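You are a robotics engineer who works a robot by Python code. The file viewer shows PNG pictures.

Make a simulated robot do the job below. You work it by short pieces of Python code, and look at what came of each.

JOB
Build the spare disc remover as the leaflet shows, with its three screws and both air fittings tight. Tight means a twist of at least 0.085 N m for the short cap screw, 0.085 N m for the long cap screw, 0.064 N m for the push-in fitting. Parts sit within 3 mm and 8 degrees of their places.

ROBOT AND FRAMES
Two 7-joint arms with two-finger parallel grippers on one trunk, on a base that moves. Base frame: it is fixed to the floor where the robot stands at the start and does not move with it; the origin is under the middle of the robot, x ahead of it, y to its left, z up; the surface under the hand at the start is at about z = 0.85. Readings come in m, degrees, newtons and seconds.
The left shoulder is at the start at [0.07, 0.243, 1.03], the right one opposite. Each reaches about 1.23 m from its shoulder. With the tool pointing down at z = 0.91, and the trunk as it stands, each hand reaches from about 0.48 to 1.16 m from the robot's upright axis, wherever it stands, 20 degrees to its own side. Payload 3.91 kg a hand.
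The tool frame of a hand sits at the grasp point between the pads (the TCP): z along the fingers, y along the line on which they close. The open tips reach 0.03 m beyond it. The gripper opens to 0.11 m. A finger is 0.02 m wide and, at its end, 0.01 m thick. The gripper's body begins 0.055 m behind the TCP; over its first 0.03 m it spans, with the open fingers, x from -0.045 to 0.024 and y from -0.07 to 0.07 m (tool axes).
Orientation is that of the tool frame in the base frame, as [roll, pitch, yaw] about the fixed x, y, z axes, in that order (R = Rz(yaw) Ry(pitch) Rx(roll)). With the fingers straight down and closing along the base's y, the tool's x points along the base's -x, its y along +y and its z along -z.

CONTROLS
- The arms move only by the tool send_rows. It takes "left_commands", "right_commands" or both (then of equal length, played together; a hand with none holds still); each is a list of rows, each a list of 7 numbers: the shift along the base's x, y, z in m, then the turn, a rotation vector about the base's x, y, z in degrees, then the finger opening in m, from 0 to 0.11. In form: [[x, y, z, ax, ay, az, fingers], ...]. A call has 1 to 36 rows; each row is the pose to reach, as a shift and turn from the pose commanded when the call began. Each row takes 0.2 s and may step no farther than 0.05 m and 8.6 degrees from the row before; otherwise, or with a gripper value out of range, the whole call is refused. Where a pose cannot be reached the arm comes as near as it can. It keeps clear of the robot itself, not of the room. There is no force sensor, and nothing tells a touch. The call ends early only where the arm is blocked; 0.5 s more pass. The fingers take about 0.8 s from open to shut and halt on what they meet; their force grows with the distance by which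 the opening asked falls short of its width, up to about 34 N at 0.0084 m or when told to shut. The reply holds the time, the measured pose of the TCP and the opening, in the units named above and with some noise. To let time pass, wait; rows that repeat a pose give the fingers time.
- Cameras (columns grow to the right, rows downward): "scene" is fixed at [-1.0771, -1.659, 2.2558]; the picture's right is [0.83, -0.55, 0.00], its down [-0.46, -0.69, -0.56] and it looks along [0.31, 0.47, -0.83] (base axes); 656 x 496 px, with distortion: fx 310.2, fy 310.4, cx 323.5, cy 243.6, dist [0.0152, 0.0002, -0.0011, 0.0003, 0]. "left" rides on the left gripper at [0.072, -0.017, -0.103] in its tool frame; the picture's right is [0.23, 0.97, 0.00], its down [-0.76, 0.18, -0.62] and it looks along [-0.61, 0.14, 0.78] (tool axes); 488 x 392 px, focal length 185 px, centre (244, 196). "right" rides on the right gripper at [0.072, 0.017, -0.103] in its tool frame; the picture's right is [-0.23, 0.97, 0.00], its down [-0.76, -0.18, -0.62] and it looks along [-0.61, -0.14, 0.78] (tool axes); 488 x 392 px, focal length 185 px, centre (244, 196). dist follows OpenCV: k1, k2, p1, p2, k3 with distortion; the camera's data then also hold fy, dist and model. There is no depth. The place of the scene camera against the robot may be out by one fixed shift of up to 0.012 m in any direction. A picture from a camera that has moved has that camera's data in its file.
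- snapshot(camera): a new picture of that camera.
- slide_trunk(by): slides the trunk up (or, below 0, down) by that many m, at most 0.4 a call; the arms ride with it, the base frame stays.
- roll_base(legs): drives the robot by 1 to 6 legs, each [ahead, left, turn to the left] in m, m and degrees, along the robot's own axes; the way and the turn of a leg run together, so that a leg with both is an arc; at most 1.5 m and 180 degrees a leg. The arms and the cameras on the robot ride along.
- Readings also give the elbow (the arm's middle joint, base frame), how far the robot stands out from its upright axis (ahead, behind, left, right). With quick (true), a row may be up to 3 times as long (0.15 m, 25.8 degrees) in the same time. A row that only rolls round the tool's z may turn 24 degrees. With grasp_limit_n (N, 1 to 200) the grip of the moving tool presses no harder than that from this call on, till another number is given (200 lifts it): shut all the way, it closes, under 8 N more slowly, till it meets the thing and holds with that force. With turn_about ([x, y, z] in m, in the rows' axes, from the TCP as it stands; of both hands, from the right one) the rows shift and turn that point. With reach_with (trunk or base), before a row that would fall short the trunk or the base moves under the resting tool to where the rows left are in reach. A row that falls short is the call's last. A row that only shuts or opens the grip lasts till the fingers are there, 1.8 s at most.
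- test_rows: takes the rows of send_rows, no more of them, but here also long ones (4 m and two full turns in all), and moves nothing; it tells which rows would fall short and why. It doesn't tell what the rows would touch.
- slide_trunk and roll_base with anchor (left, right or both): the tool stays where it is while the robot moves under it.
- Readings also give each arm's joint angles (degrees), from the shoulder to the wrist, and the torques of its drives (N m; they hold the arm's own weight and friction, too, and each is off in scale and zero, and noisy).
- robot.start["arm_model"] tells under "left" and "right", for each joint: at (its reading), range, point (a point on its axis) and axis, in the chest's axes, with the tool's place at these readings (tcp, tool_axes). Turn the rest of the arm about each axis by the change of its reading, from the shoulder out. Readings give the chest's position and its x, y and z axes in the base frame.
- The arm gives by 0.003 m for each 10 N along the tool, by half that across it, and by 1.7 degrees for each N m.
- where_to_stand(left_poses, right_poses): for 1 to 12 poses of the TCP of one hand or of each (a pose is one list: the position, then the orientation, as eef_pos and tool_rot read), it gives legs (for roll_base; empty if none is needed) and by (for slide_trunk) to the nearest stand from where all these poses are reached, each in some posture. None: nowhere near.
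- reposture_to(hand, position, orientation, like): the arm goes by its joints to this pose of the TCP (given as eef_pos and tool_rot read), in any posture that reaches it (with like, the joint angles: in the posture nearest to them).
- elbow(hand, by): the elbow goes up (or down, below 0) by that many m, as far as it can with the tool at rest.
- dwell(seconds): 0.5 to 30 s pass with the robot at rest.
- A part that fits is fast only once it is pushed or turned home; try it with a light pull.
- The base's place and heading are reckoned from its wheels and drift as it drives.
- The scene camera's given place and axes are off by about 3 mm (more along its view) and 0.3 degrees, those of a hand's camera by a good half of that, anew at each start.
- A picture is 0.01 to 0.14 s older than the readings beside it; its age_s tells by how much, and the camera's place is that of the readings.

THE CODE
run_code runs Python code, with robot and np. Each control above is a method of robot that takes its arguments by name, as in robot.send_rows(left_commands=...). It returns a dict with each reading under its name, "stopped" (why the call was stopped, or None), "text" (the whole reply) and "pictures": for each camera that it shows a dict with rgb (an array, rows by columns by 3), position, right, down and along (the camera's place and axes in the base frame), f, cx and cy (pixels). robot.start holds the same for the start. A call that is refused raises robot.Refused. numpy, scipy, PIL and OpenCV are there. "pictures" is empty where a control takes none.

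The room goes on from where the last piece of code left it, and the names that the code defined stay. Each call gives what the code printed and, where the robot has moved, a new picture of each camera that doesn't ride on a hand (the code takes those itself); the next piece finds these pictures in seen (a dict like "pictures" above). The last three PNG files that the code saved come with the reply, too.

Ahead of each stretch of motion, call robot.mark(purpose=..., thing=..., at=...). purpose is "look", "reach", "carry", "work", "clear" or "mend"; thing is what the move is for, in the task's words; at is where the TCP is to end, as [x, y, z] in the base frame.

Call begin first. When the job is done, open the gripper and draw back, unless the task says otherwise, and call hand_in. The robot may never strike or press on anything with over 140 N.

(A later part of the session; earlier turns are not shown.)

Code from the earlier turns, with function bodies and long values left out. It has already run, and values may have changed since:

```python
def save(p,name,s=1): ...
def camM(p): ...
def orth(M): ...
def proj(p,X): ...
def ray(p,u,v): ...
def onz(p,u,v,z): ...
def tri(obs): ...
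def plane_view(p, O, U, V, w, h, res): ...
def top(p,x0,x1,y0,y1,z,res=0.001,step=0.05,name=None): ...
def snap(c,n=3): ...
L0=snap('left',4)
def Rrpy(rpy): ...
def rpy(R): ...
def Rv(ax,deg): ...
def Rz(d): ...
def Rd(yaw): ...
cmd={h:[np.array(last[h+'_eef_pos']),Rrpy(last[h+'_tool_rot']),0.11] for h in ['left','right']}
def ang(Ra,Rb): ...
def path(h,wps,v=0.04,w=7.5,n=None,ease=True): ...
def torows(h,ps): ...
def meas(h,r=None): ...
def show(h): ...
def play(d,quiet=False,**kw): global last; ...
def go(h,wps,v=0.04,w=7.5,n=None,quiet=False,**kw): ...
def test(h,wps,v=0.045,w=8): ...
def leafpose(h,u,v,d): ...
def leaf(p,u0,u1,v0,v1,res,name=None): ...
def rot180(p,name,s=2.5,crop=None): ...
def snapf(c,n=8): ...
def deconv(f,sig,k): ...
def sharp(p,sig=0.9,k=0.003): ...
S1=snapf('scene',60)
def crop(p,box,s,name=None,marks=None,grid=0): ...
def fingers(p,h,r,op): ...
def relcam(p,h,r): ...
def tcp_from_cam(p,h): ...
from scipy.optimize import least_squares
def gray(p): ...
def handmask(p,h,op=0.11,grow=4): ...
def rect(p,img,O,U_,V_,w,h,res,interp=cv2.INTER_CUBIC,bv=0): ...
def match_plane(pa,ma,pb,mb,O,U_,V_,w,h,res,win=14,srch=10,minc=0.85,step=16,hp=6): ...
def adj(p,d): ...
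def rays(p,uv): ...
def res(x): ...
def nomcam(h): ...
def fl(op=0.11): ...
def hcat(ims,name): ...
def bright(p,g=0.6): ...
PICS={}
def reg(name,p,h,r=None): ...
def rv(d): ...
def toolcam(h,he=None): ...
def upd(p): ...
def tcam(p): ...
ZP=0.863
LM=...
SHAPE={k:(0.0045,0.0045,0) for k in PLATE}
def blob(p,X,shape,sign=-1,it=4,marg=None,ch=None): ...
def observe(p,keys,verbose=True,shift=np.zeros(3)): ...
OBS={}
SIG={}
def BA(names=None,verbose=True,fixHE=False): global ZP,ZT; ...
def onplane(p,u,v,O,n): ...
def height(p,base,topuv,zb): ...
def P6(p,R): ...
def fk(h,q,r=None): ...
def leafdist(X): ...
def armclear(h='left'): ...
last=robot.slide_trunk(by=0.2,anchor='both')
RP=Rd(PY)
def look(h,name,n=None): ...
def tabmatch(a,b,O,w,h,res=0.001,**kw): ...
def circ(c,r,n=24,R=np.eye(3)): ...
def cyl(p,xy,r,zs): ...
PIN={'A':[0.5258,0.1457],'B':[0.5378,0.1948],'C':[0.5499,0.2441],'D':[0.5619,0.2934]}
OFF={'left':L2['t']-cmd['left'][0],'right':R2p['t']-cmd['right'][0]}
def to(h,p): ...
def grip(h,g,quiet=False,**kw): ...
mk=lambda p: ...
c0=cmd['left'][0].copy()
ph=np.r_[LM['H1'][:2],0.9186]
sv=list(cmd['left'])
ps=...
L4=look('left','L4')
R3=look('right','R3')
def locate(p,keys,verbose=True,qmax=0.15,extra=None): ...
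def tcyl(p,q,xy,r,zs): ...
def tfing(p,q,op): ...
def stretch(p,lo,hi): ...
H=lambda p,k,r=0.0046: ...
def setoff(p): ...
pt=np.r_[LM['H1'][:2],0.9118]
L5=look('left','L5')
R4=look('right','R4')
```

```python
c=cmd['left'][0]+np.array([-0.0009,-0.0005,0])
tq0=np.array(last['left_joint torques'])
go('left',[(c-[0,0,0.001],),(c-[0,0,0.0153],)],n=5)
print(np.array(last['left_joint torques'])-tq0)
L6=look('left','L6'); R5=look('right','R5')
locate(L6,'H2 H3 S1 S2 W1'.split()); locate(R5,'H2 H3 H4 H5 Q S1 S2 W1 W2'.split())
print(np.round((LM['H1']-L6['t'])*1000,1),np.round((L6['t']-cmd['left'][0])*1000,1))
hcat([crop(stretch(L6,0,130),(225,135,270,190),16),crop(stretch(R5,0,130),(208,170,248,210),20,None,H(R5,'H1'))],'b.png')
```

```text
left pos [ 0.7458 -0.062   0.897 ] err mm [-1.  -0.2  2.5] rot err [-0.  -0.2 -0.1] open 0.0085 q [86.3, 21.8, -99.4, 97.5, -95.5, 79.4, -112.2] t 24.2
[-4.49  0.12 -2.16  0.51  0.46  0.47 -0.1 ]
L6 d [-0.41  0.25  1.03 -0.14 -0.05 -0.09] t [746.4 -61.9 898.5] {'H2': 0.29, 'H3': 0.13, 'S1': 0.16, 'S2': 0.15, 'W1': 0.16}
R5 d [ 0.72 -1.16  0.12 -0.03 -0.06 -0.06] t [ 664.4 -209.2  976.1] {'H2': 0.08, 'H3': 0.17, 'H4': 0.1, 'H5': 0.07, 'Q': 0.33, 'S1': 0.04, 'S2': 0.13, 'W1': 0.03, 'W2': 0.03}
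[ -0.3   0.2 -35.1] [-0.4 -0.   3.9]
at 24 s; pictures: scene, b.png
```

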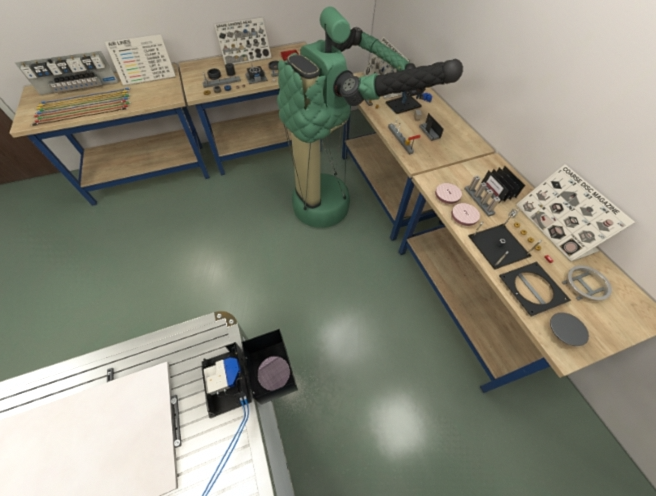

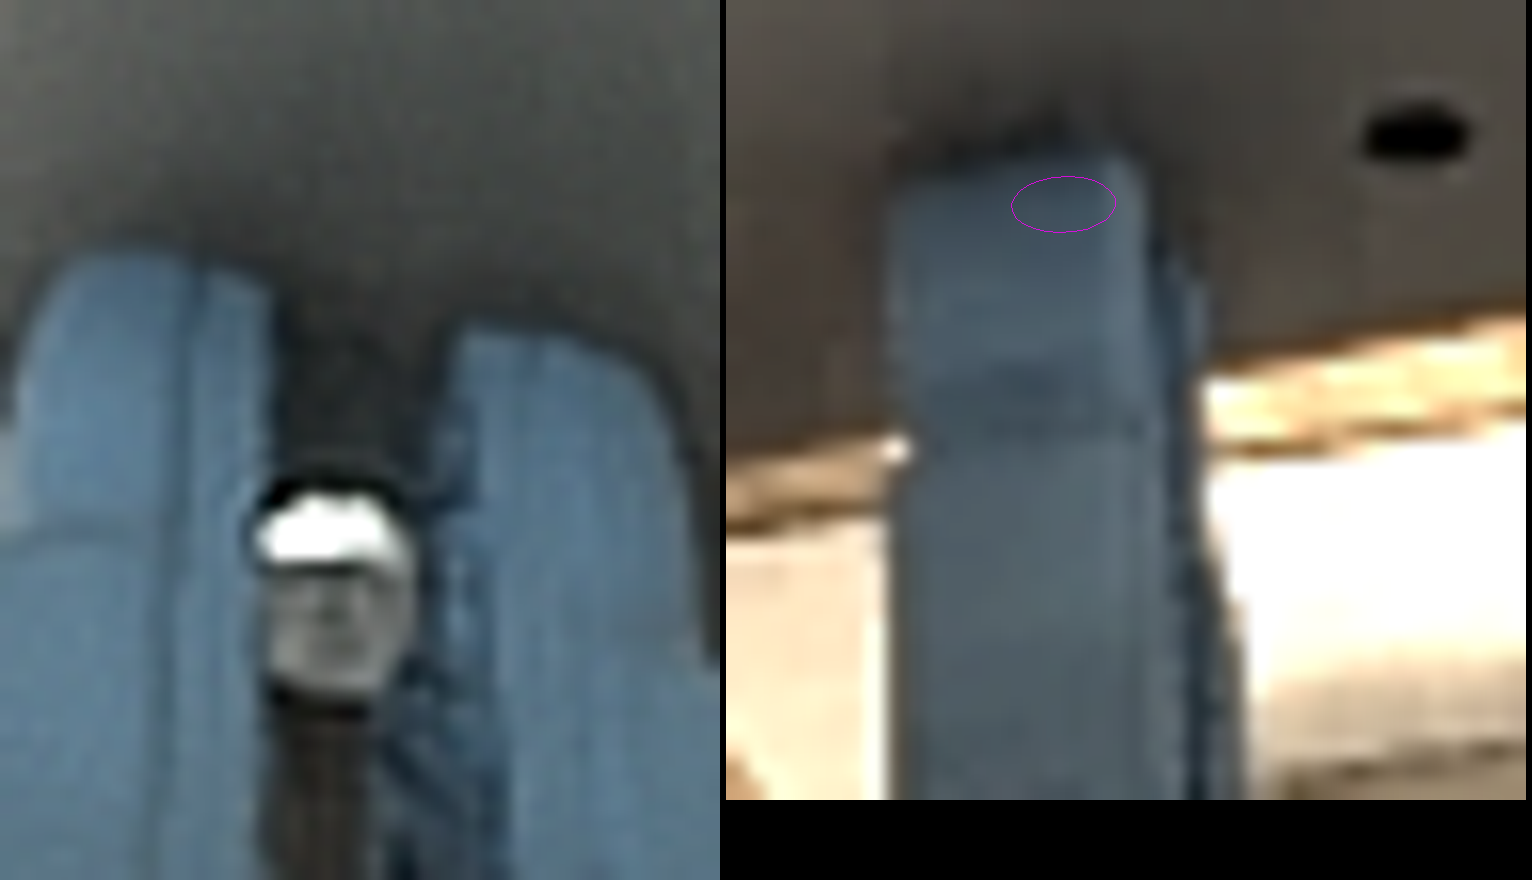

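```python
robot.mark(purpose='work',thing='dowel pin',at=list(np.r_[LM['H1'][:2],0.898]))
go('left',[(cmd['left'][0]-[0,0,0.003],)],n=1)
print(np.array(last['left_joint torques'])-tq0)
L7=look('left','L7')
locate(L7,'H2 H3 S1 S2 W1'.split())
print(np.round((LM['H1']-L7['t'])*1000,1),np.round((L7['t']-cmd['left'][0])*1000,1))
hcat([crop(stretch(L6,0,130),(225,135,270,190),16),crop(stretch(L7,0,130),(225,135,270,190),16)],'b.png')
```

```text
left pos [ 0.7462 -0.062   0.8965] err mm [-0.6 -0.2  5. ] rot err [-0.1 -0.1 -0.2] open 0.0085 q [86.3, 21.8, -99.4, 97.4, -95.4, 79.4, -112.3] t 24.6
[-7.46  1.68 -4.21 -2.35 -0.31  0.11  0.03]
L7 d [ 0.33  0.41  0.38 -0.12 -0.06 -0.06] t [746.6 -61.9 897.3] {'H2': 0.29, 'H3': 0.14, 'S1': 0.16, 'S2': 0.14, 'W1': 0.14}
[ -0.5   0.2 -34. ] [-0.2 -0.   5.8]
at 25 s; pictures: scene, b.png
```

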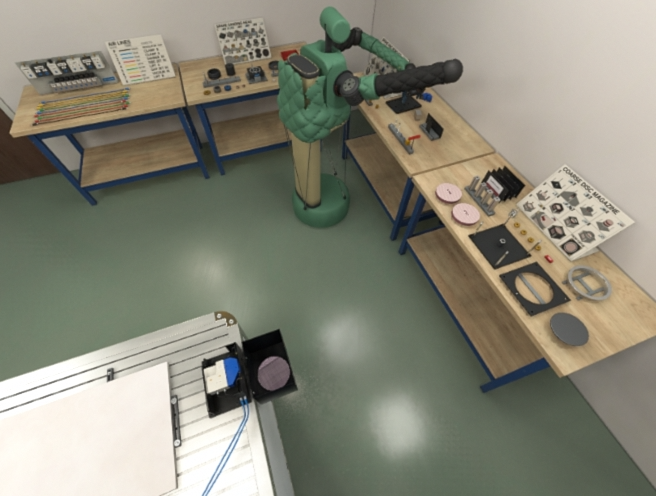

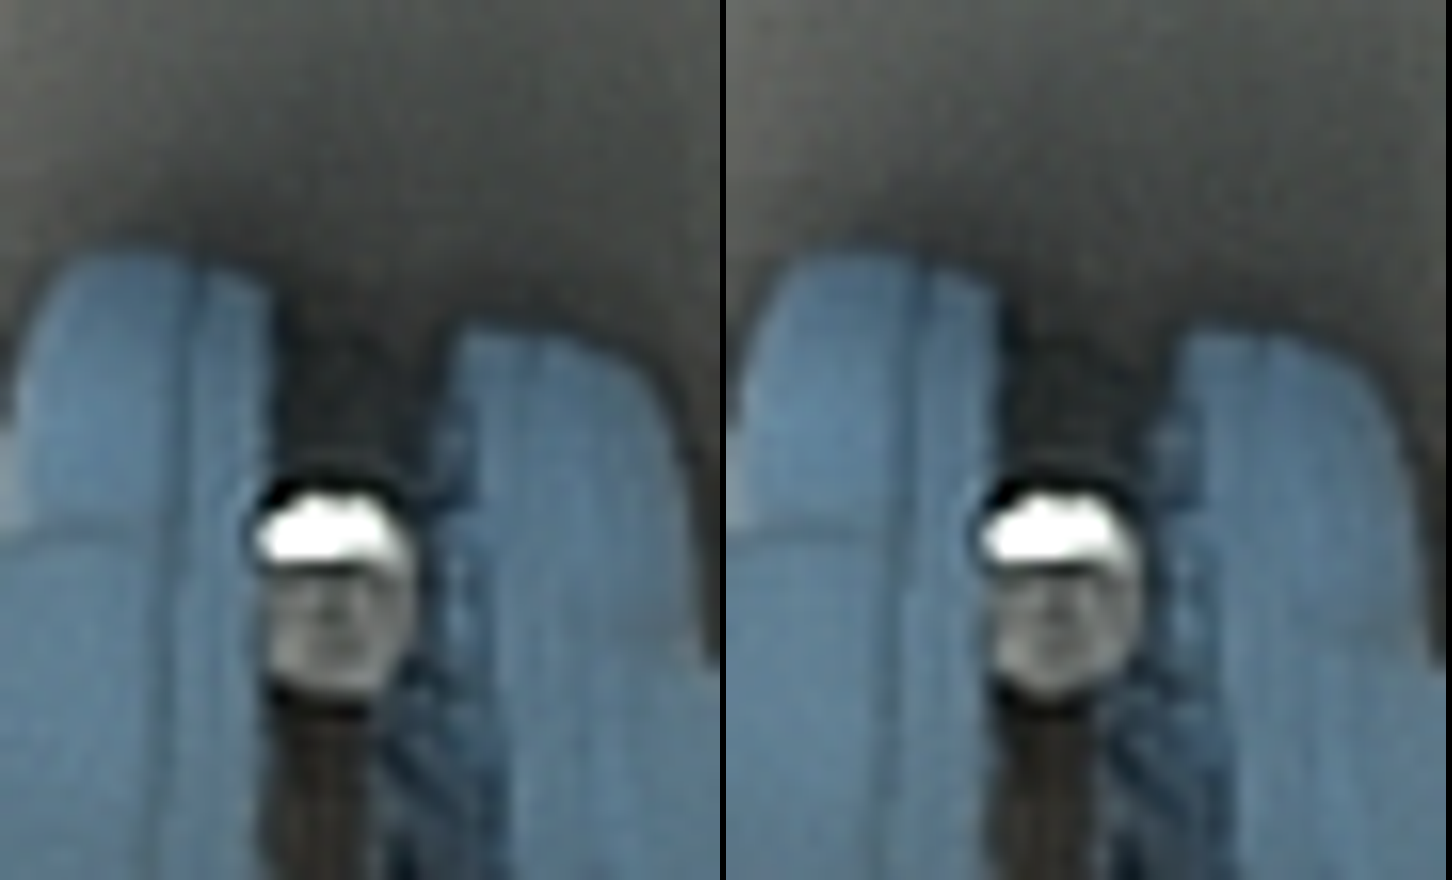

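```python
go('left',[(cmd['left'][0]-[0,0,0.003],)],n=1)
print(np.array(last['left_joint torques'])-tq0)
L8=look('left','L8')
locate(L8,'H2 H3 S1 S2 W1'.split())
print(np.round((LM['H1']-L8['t'])*1000,1),np.round((L8['t']-cmd['left'][0])*1000,1))
hcat([crop(stretch(L7,0,130),(225,135,270,190),16),crop(stretch(L8,0,130),(225,135,270,190),16)],'b.png')
```

```text
left pos [ 0.7461 -0.062   0.8965] err mm [-0.7 -0.2  8. ] rot err [-0.1 -0.2 -0.2] open 0.0085 q [86.2, 21.7, -99.4, 97.3, -95.5, 79.4, -112.3] t 25.1
[-15.3   -0.29  -8.06  -0.7    0.24   0.24  -0.09]
L8 d [ 0.38  0.37  0.38 -0.1  -0.05 -0.06] t [746.5 -61.9 897.3] {'H2': 0.3, 'H3': 0.14, 'S1': 0.14, 'S2': 0.11, 'W1': 0.11}
[ -0.4   0.2 -34. ] [-0.3 -0.   8.8]
at 25 s; pictures: scene, b.png
```

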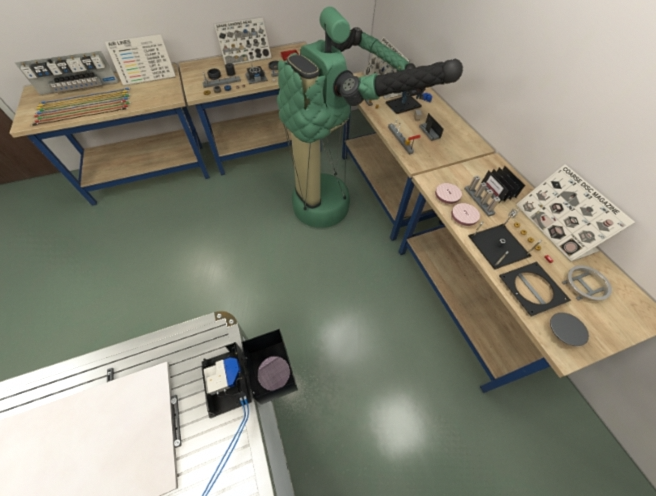

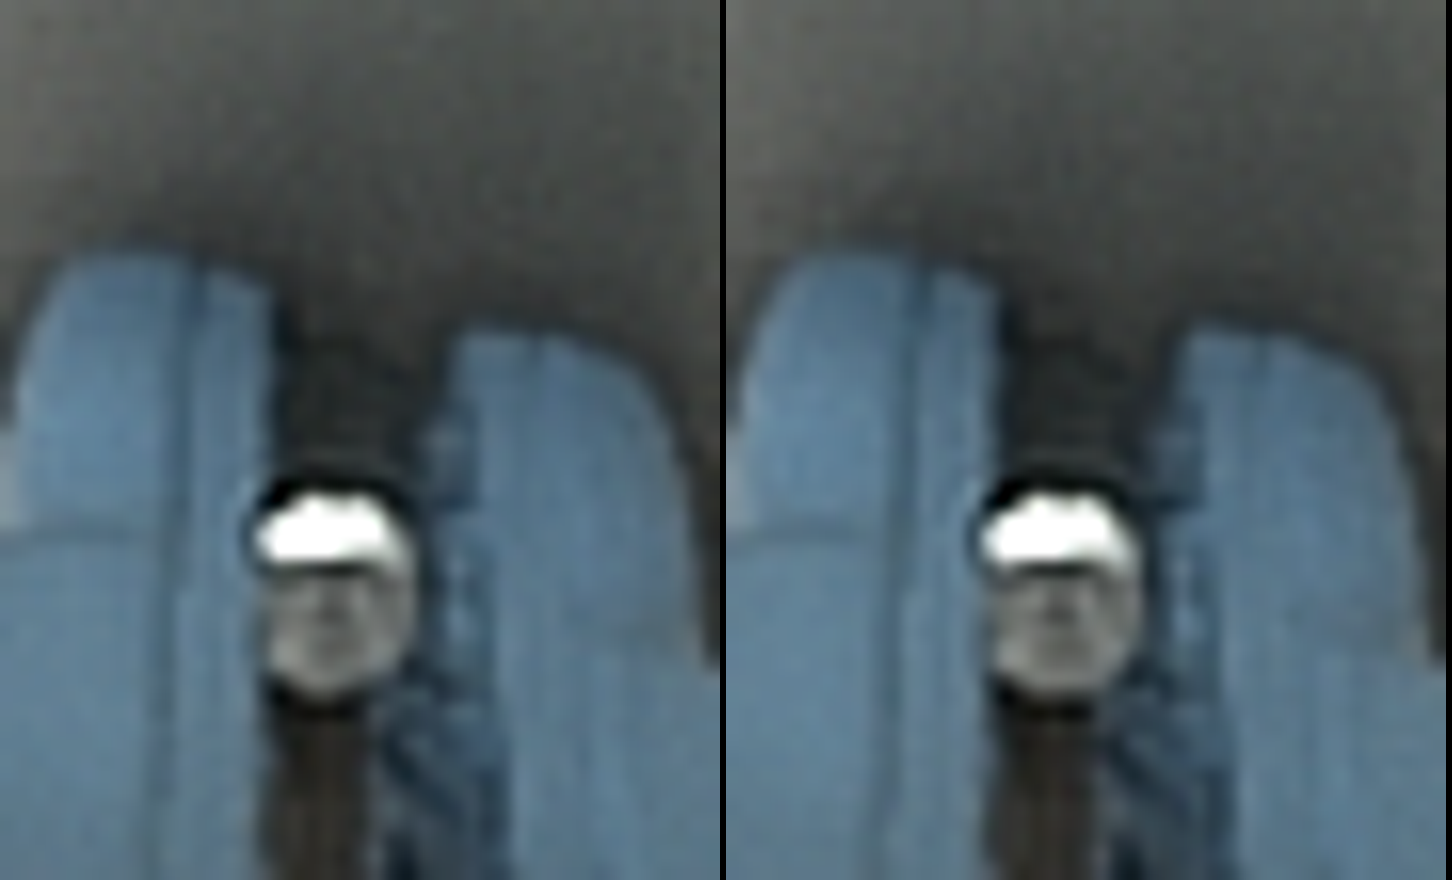

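```python
def chain(h,segs):
    """segs: list of (wps,dict) -> dense rows"""
    sv=list(cmd[h]); ps=[]
    for wps,kw in segs:
        q=path(h,wps,**kw); ps+=q; cmd[h]=list(q[-1])
    cmd[h]=sv; return ps
OFFRACK=np.array([0.0003,-0.0005,0.0022]); OFFPL=np.array([-0.0004,0.0001,0.002])
def release_pin():
    c=cmd['left'][0].copy(); z=0.8973-OFFPL[2]-0.0005
    robot.mark(purpose='clear',thing='dowel pin',at=[c[0],c[1],0.92])
    play({'left':[(np.r_[c[:2],z],RP,0.0),(np.r_[c[:2],z],RP,0.022)]},quiet=True)
def fetch_pin(k,hole):
    c=cmd['left'][0].copy(); pg=np.r_[PIN[k],0.8985]-OFFRACK
    robot.mark(purpose='reach',thing='dowel pin',at=list(pg+OFFRACK))
    via=[(c+[0,0,0.022],)]
    if c[0]>0.66: via.append(([0.64,-0.045,0.94],))
    via+=[([0.595,0.03,0.95],),(pg+[0.012,-0.025,0.04],),(pg+[0,0,0.02],)]
    play({'left':chain('left',[(via,dict(v=0.035)),([(pg,)],dict(n=2))])},quiet=True)
    grip('left',0.0)
    G=look('left','G'+k)
    ph=np.r_[LM[hole][:2],0.9125]-OFFPL
    robot.mark(purpose='carry',thing='dowel pin',at=list(np.r_[LM[hole][:2],0.8973]))
    via=[(pg+[0.012,-0.02,0.048],),([0.59,0.05,0.955],)]
    if ph[0]>0.66: via.append(([0.63,-0.03,0.945],))
    via.append((ph+[-0.002,0,0.016],))
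    play({'left':chain('left',[([(pg+[0,0,0.02],)],dict(n=2)),(via,dict(v=0.04,ease=False)),([(ph+[0,0,0.005],),],dict(n=1)),([(ph+[0,0,0.001],),],dict(n=1)),([(ph,),],dict(n=1))])})
    armclear()
def check_pin(hole,lk,rk,tag):
    A=look('left','L'+tag); B=look('right','R'+tag)
    locate(A,lk.split()); locate(B,rk.split())
    print('hole - tool',np.round((LM[hole]-A['t'])*1000,1),setoff(A))
    u,v=proj(B,LM[hole]).round().astype(int)
    hcat([crop(stretch(A,0,160),(228,140,262,185),16,None,tcyl(A,A,[0,0],0.0045,[0.0185])+H(A,hole)),crop(stretch(B,0,130),(u-14,v-10,u+14,v+26),20,None,tcyl(B,A,[0,0],0.0045,[0.0465])+H(B,hole)),crop(stretch(B,0,130),(u-10,v-10,u+10,v+26),20)],'b.png')
    return A,B
release_pin(); fetch_pin('A','H2')
A,B=check_pin('H2','H3 H4 H5 Q S1 S2 W1 W2','H3 H4 H5 Q S1 S2 W1 W2','p2')
```

```text
left pos [0.5262 0.1479 0.9001] err mm [0.7 1.7 3.8] rot err [-0.  0. -0.] open 0.0084 q [86.2, 49.8, -104.5, 134.0, -104.6, 79.2, -102.8] t 30.7
left pos [ 0.7146 -0.057   0.9148] err mm [-0.4 -0.3  4.3] rot err [-0.  -0.1 -0. ] open 0.0084 q [87.5, 23.3, -99.8, 102.6, -95.3, 79.7, -108.8] t 34.2
leaflet to forearm axis 0.089, hand axis 0.078
 skip W2 0.24
Lp2 d [-0.11  0.93 -0.47 -0.04 -0.15 -0.18] t [714.1 -56.1 913.8] {'H3': 0.01, 'H4': 0.32, 'H5': 0.03, 'Q': 0.63, 'S1': 0.14, 'S2': 0.19, 'W1': 0.1}
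Rp2 d [ 0.76 -1.12  0.1  -0.06 -0.05 -0.06] t [ 664.7 -209.   975.9] {'H3': 0.19, 'H4': 0.04, 'H5': 0.08, 'Q': 0.38, 'S1': 0.02, 'S2': 0.14, 'W1': 0.03, 'W2': 0.04}
hole - tool [  0.5  -0.5 -50.5] [-0.9  0.6  3.3]
at 34 s; pictures: scene, b.png
```

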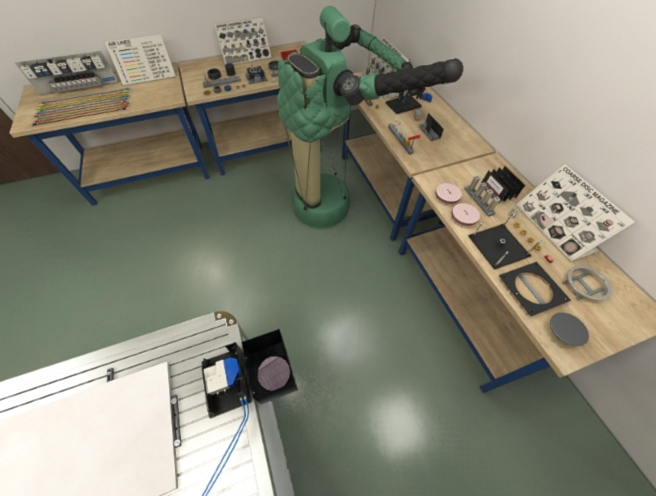

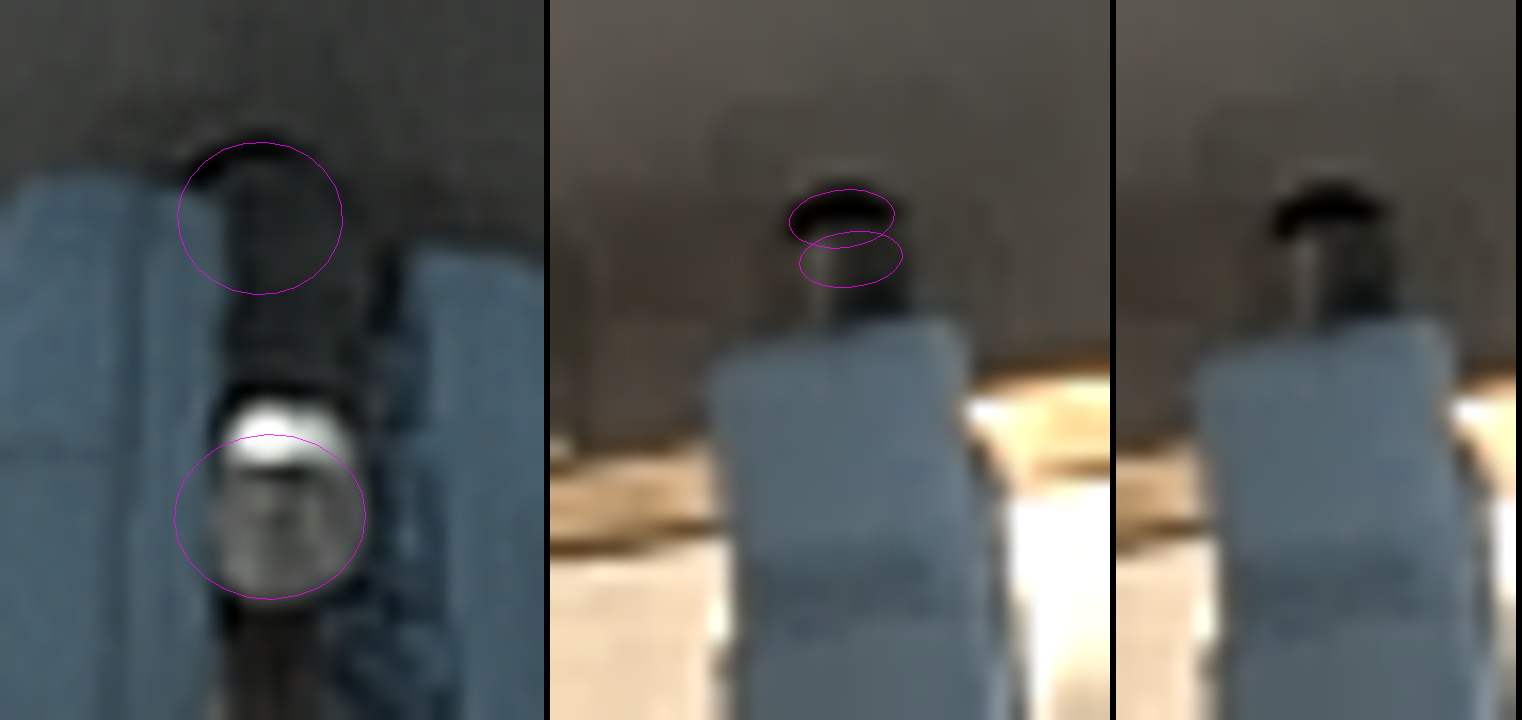

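```python
def press_pin(hole,dxy,lk,tag,zc=0.8922):
    tq0=np.array(last['left_joint torques'])
    c=cmd['left'][0]+np.r_[np.array(dxy)/1000,0]; e=np.r_[c[:2],zc-OFF['left'][2]]
    robot.mark(purpose='work',thing='dowel pin',at=list(np.r_[LM[hole][:2],0.8973]))
    play({'left':[(c-[0,0,0.001],RP,0),(c-[0,0,0.004],RP,0),(c-[0,0,0.009],RP,0),((c-[0,0,0.009]+e)/2,RP,0),(e,RP,0)]})
    print(np.round(np.array(last['left_joint torques'])-tq0,1))
    A=look('left','L'+tag); locate(A,lk.split())
    print('hole - tool',np.round((LM[hole]-A['t'])*1000,1),'give',np.round((A['t']-cmd['left'][0]-OFF['left'])*1000,1))
    crop(stretch(A,0,160),(228,140,262,185),16,'b.png',tcyl(A,A,[0,0],0.0045,[0.0185])+H(A,hole))
    return A
A=press_pin('H2',(0.7,-0.5),'H3 H4 H5 Q S1 S2 W1','p2b')
```

```text
left pos [ 0.7146 -0.0576  0.8986] err mm [-1.1 -0.4  9.7] rot err [-0.  -0.1 -0.1] open 0.0084 q [86.5, 23.0, -100.4, 101.8, -96.3, 79.0, -109.0] t 35.5
[-12.8  -0.8  -7.2  -1.1  -0.1  -0.2  -0.1]
Lp2b d [ 0.4   0.39 -0.28 -0.04 -0.15  0.02] t [714.9 -56.7 898.6] {'H3': 0.15, 'H4': 0.31, 'H5': 0.02, 'Q': 0.38, 'S1': 0.58, 'S2': 0.62, 'W1': 3.9}
hole - tool [ -0.3   0.1 -35.3] give [ 0.1 -0.1  6.4]
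at 36 s; pictures: scene, b.png
```

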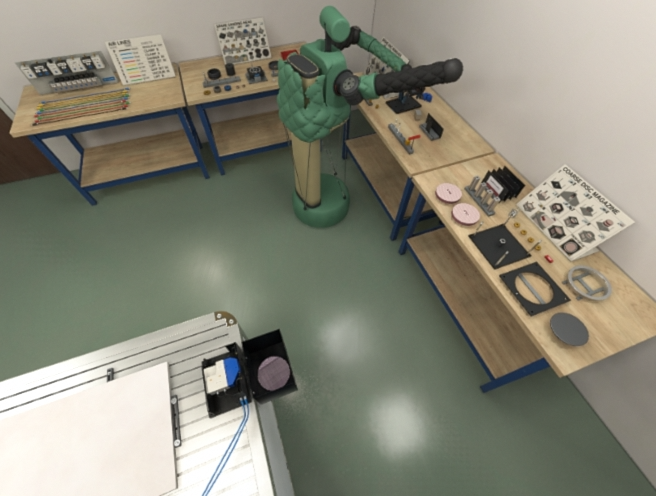

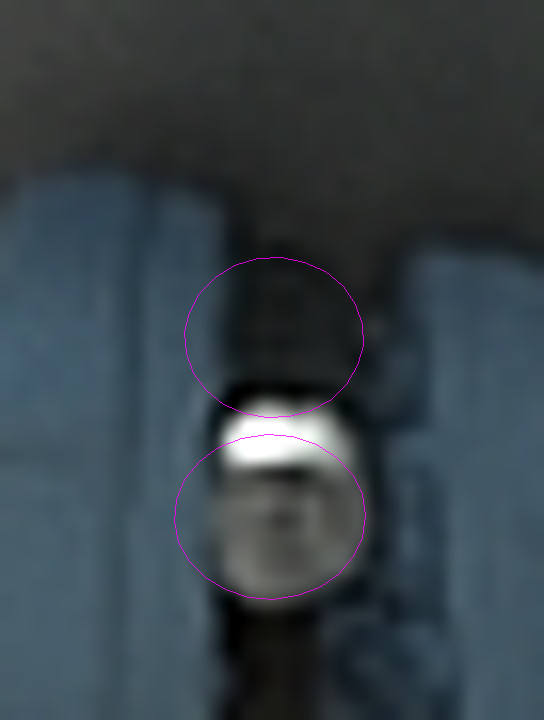

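```python
OBS.pop(('Lp2b','W1'),None)
def release_pin():
    c=cmd['left'][0].copy(); z=A['t'][2]-OFF['left'][2]-0.0005
    robot.mark(purpose='clear',thing='dowel pin',at=[c[0],c[1],0.92])
    play({'left':[(np.r_[c[:2],z],RP,0.0),(np.r_[c[:2],z],RP,0.022)]},quiet=True)
OFFRACK=np.array([0.0003,0.0006,0.0033]); OFFPL=np.array([-0.0008,0.0006,0.0033])
release_pin(); fetch_pin('B','H3')
A,B=check_pin('H3','H4 H5 Q S1 S2 W2','H4 H5 Q S1 S2 W1 W2','p3')
crop(bright(B),(190,150,310,220),10,'r.png',sum([cyl(B,LM[k],0.0045,[ZP+0.0155]) for k in('H1','H2')],[]))
```

```text
left pos [0.5374 0.1949 0.8989] err mm [-0.1  0.7  3.7] rot err [ 0.   0.1 -0.1] open 0.0084 q [86.7, 55.4, -105.1, 133.4, -104.2, 78.4, -109.1] t 41.3
left pos [ 0.6816 -0.0392  0.9115] err mm [-0.2  0.7  2.3] rot err [ 0.   0.1 -0.1] open 0.0084 q [87.7, 25.8, -100.2, 107.9, -95.9, 79.9, -105.9] t 45.0
leaflet to forearm axis 0.111, hand axis 0.070
Lp3 d [-0.61 -0.2   0.85 -0.07  0.02  0.01] t [680.7 -39.8 912.8] {'H4': 0.07, 'H5': 0.04, 'Q': 0.26, 'S1': 0.11, 'S2': 0.05, 'W2': 0.21}
Rp3 d [ 0.81 -1.21  0.04 -0.05 -0.03 -0.04] t [ 664.8 -209.2  975.9] {'H4': 0.05, 'H5': 0.14, 'Q': 0.26, 'S1': 0.04, 'S2': 0.17, 'W1': 0.02, 'W2': 0.03}
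hole - tool [  0.3   0.4 -49.5] [-1.1  0.2  3.6]
at 45 s; pictures: scene, b.png, r.png
```

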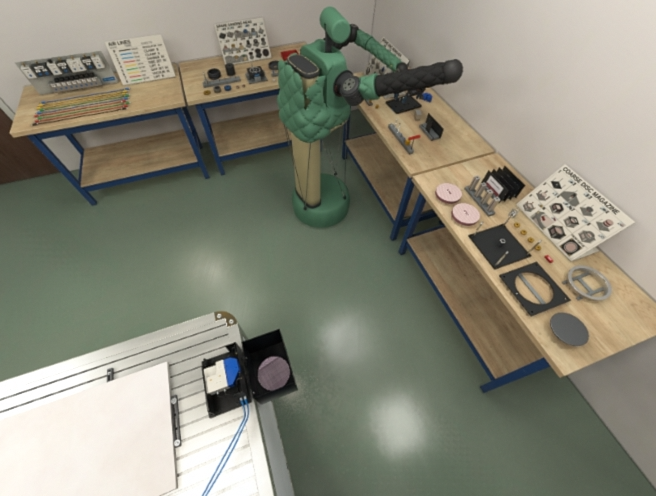

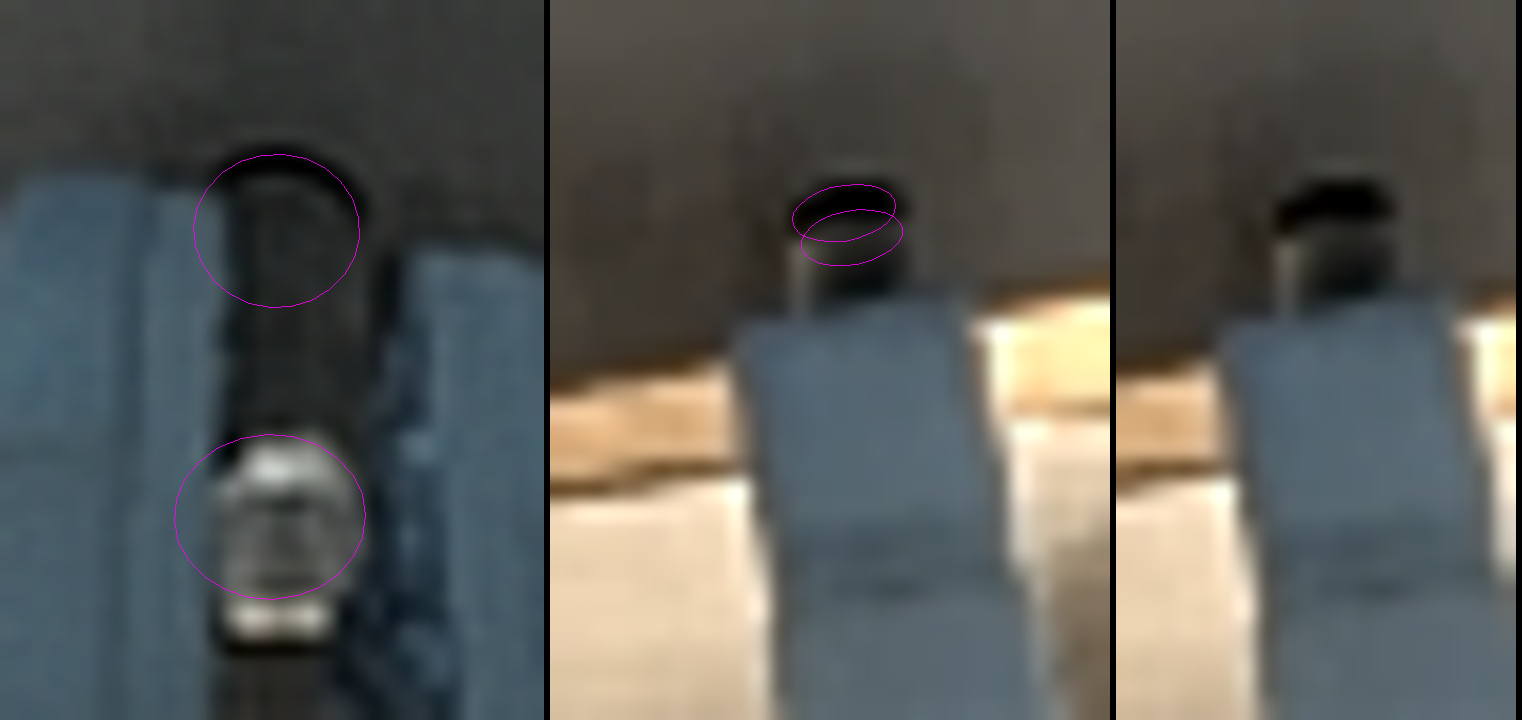

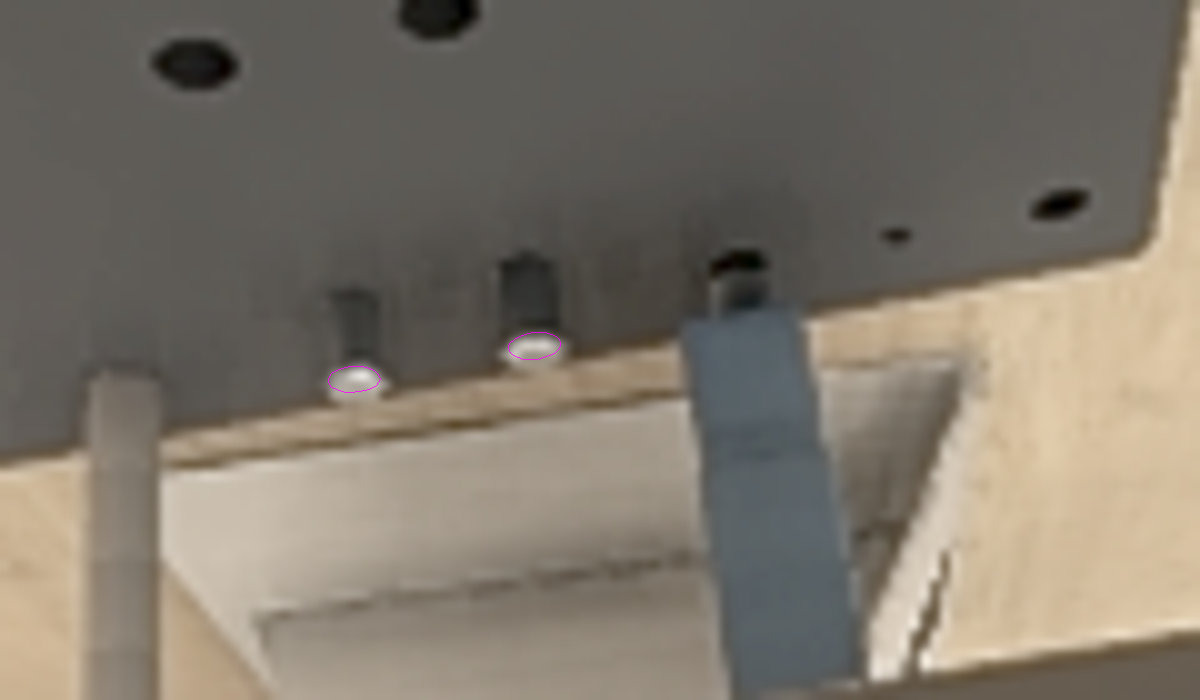

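```python
A=press_pin('H3',(-0.3,0.3),'H4 H5 Q S1 S2 W2','p3b')
assert A['t'][2]<0.8995
release_pin(); fetch_pin('D','H5')
A,B=check_pin('H5','Q S2 W2','H4 Q S1 S2 W1 W2','p4')
crop(bright(B),(190,150,310,220),10,'r.png',sum([cyl(B,LM[k],0.0045,[ZP+0.0155]) for k in('H1','H2','H3')],[]))
```

```text
left pos [ 0.6816 -0.0395  0.8982] err mm [0.1 0.1 9.6] rot err [ 0.1  0.1 -0.1] open 0.0084 q [86.7, 25.5, -100.8, 107.2, -97.0, 79.2, -106.0] t 46.3
[-12.   -2.   -6.7  -1.7  -0.3  -0.8   0. ]
 skip S1 0.23
Lp3b d [-0.37 -0.26  0.28 -0.07 -0.04  0.03] t [680.7 -39.9 898. ] {'H4': 0.06, 'H5': 0.14, 'Q': 0.43, 'S2': 0.08, 'W2': 0.14}
hole - tool [  0.3   0.6 -34.6] give [ 0.3 -0.4  5.8]
left pos [0.5626 0.2932 0.899 ] err mm [1.  0.4 3.8] rot err [-0.  -0.2 -0. ] open 0.0082 q [87.2, 65.9, -104.9, 130.5, -103.0, 77.2, -122.4] t 52.4
left pos [ 0.6265 -0.031   0.9115] err mm [0.2 0.3 2.3] rot err [-0.   0.  -0.1] open 0.0082 q [87.7, 27.6, -100.9, 115.2, -97.6, 79.9, -100.2] t 56.3
leaflet to forearm axis 0.154, hand axis 0.084
 skip S2 1.76
Lp4 d [-0.37  0.04  0.23 -0.04 -0.    0.05] t [625.9 -31.3 912.7] {'Q': 0.15, 'W2': 0.14}
Rp4 d [ 0.78 -0.91  0.1  -0.05 -0.03  0.02] t [ 664.8 -208.9  975.7] {'H4': 0.1, 'Q': 0.11, 'S1': 0.02, 'S2': 0.11, 'W1': 0.03, 'W2': 0.03}
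hole - tool [ -0.4   0.6 -49.4] [-0.4 -0.   3.5]
at 56 s; pictures: scene, b.png, r.png
```

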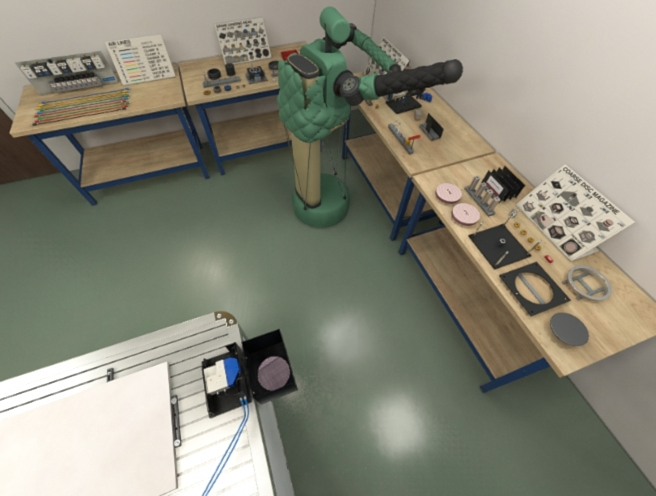

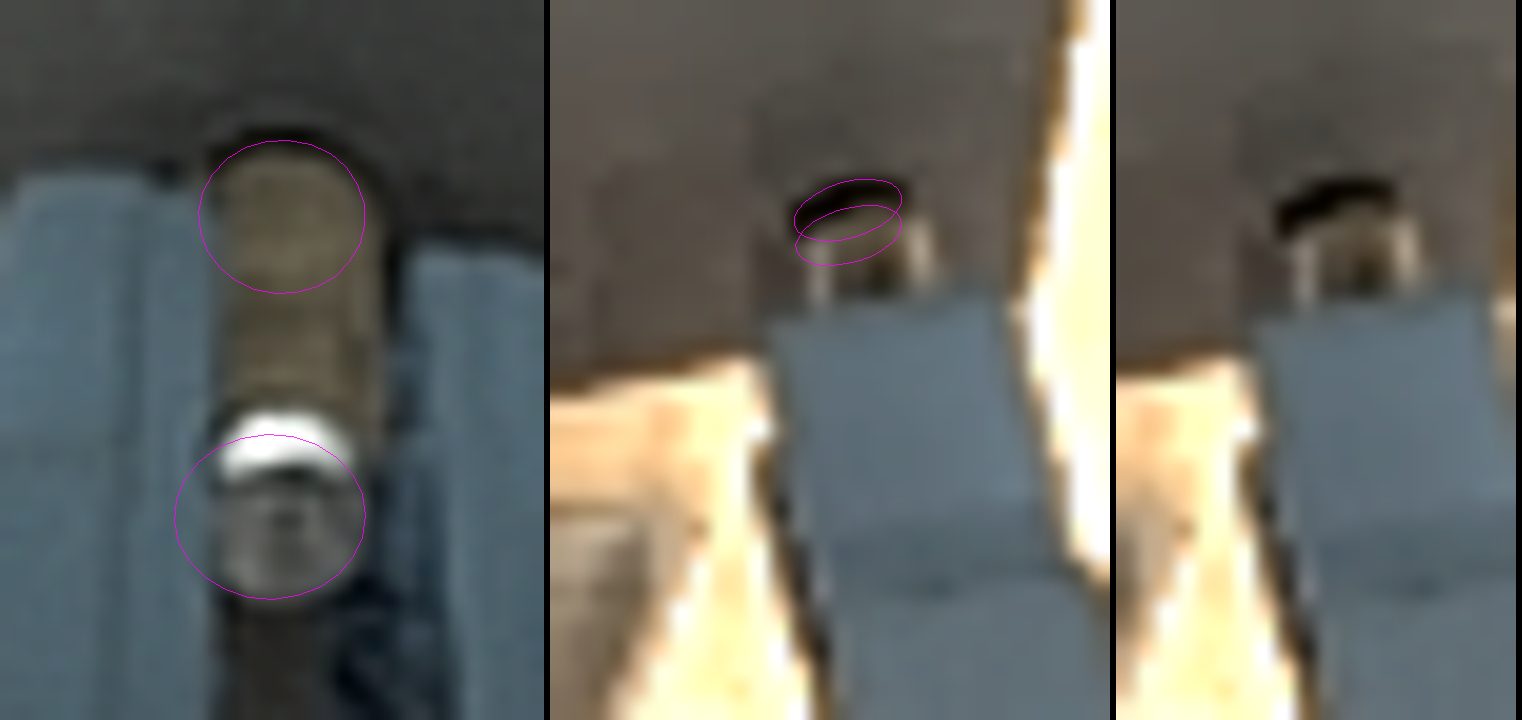

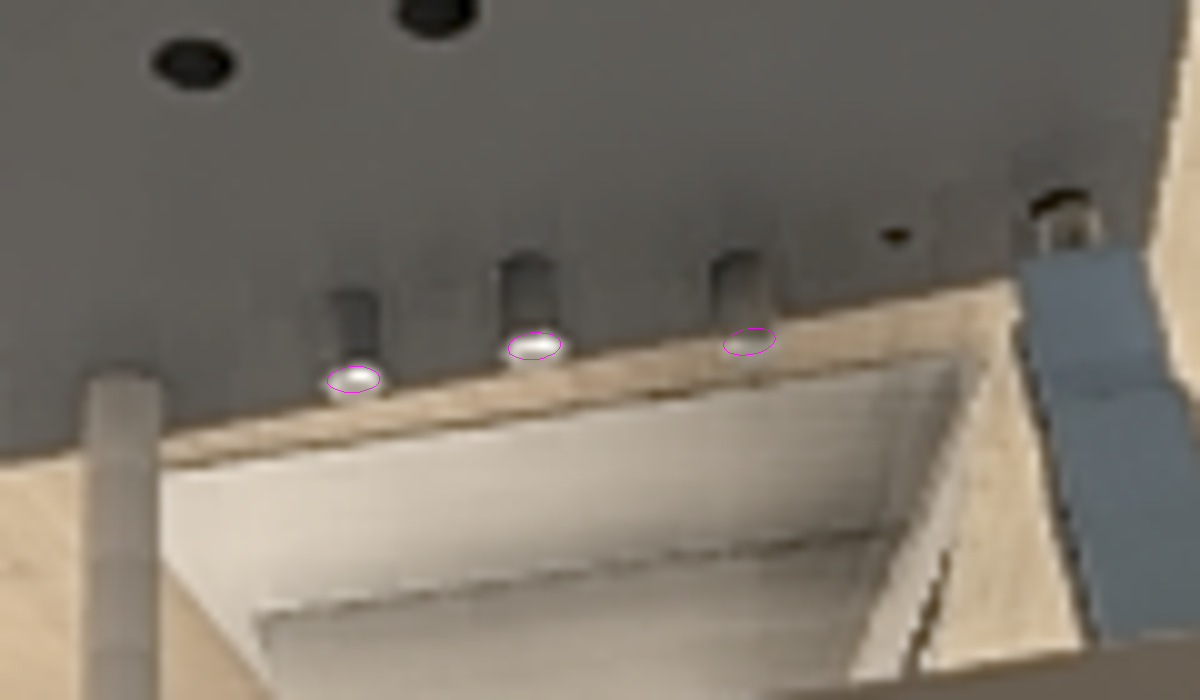

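```python
A=press_pin('H5',(0.4,0.2),'Q W2','p4b')
# what is known of the bracket behind the leaflet
crop(L0,(285,195,400,245),10,'l.png',None,10)
for nm in ['LA']:
    rot180(PICS[nm],'a.png',2,(0,100,488,300))
print(onz(S1,385+340/18,40+548/18,0.848), onz(S1,385+425/18,40+350/18,0.94))
```

```text
left pos [ 0.6265 -0.0311  0.8977] err mm [-0.2 -0.   9. ] rot err [-0.  -0.3 -0.1] open 0.0082 q [86.7, 27.4, -101.6, 114.8, -99.1, 79.2, -100.2] t 57.7
[-11.8   0.1  -7.1   0.8   0.3   0.   -0. ]
Lp4b d [-0.4  -0.31  0.35 -0.05 -0.    0.05] t [625.9 -31.1 898.2] {'Q': 0.15, 'W2': 0.15}
hole - tool [ -0.5   0.4 -34.9] give [-0.4 -0.   6. ]
[1.05473713 0.28713414 0.848     ] [1.06938482 0.27367222 0.94      ]
at 58 s; pictures: scene, b.png, l.png, a.png
```

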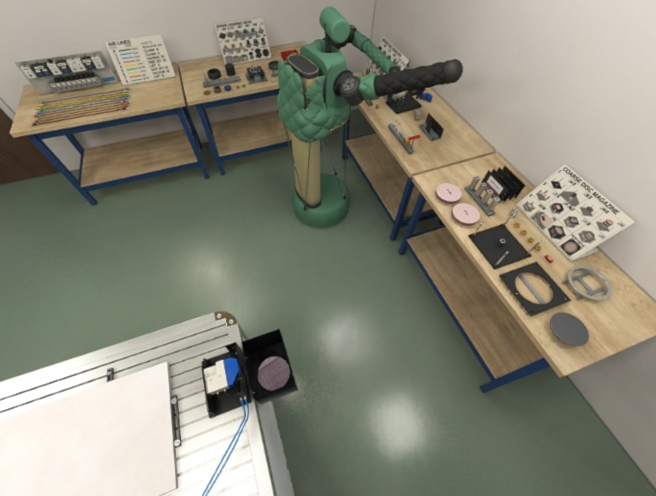

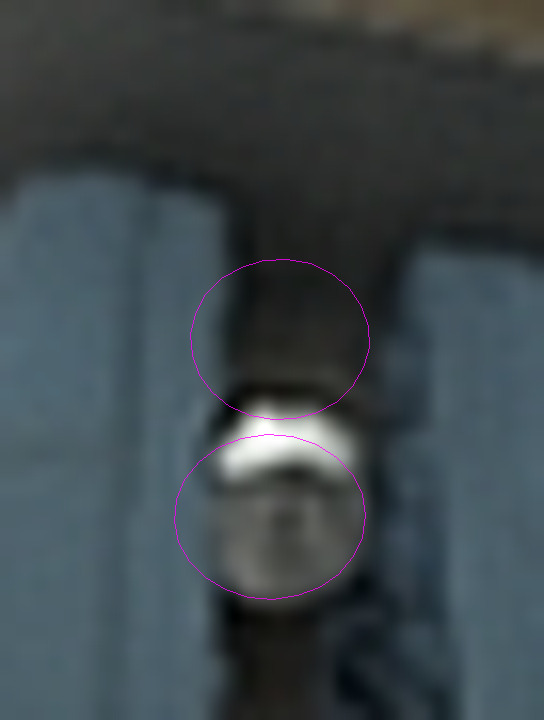

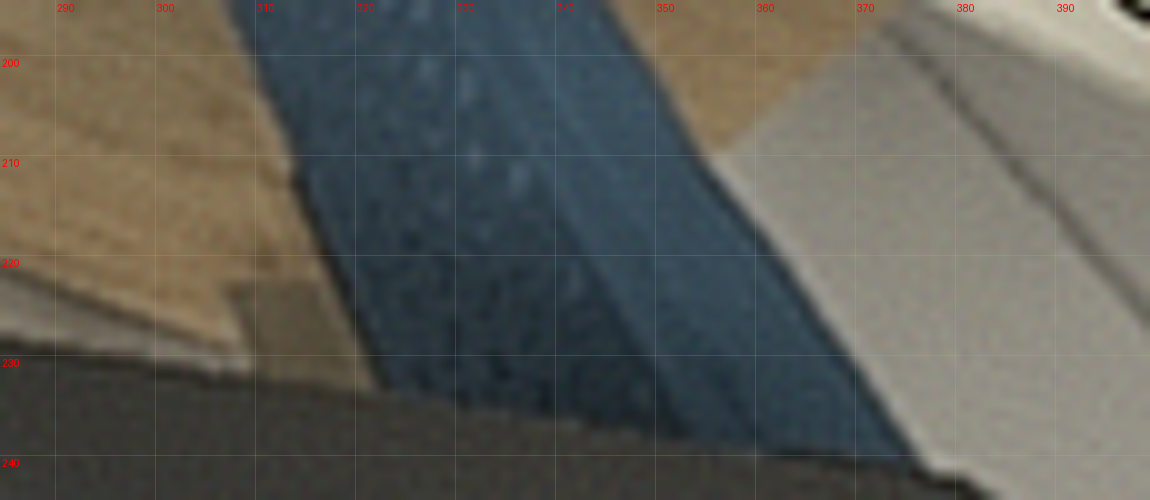

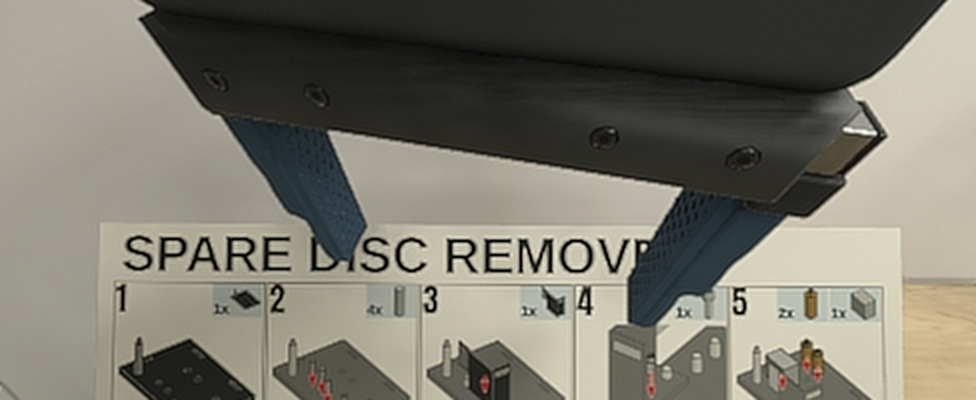

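```python
release_pin()
c=cmd['left'][0].copy(); pk=np.array([0.99,0.30,1.15])
via=[(c+[0,0,0.03],),([0.65,0.02,1.05],None,0.05),([0.74,0.14,1.165],Rd(-13),0.08),([0.87,0.24,1.18],None,0.1),(pk,)]
test('left',via)
robot.mark(purpose='reach',thing='bracket',at=[1.08,0.33,0.93])
go('left',via,v=0.045); armclear(); print(last['left_elbow'])
K1=look('left','K1'); R6=look('right','R6'); locate(R6,'H4 Q S1 S2 W1 W2'.split())
rot180(bright(K1),'l.png',3,(0,0,488,240))
crop(bright(R6),(190,150,310,220),10,'r.png',sum([cyl(R6,LM[k],0.0045,[ZP+0.0155]) for k in('H1','H2','H3','H5')],[]))
```

```text
every row is in reach
left pos [0.9905 0.2981 1.1528] err mm [ 0.5 -1.9  2.8] rot err [ 0.3 -0.1  0.2] open 0.1003 q [98.3, 34.9, -91.7, 65.7, -85.5, 95.1, -161.9] t 62.9
leaflet to forearm axis 0.223, hand axis 0.128
[0.5313, 0.5205, 1.3026]
R6 d [ 0.81 -0.55 -0.54 -0.01 -0.02 -0.01] t [ 664.8 -208.4  975.7] {'H4': 0.08, 'Q': 0.08, 'S1': 0.04, 'S2': 0.06, 'W1': 0.03, 'W2': 0.05}
at 63 s; pictures: scene, l.png, r.png
```

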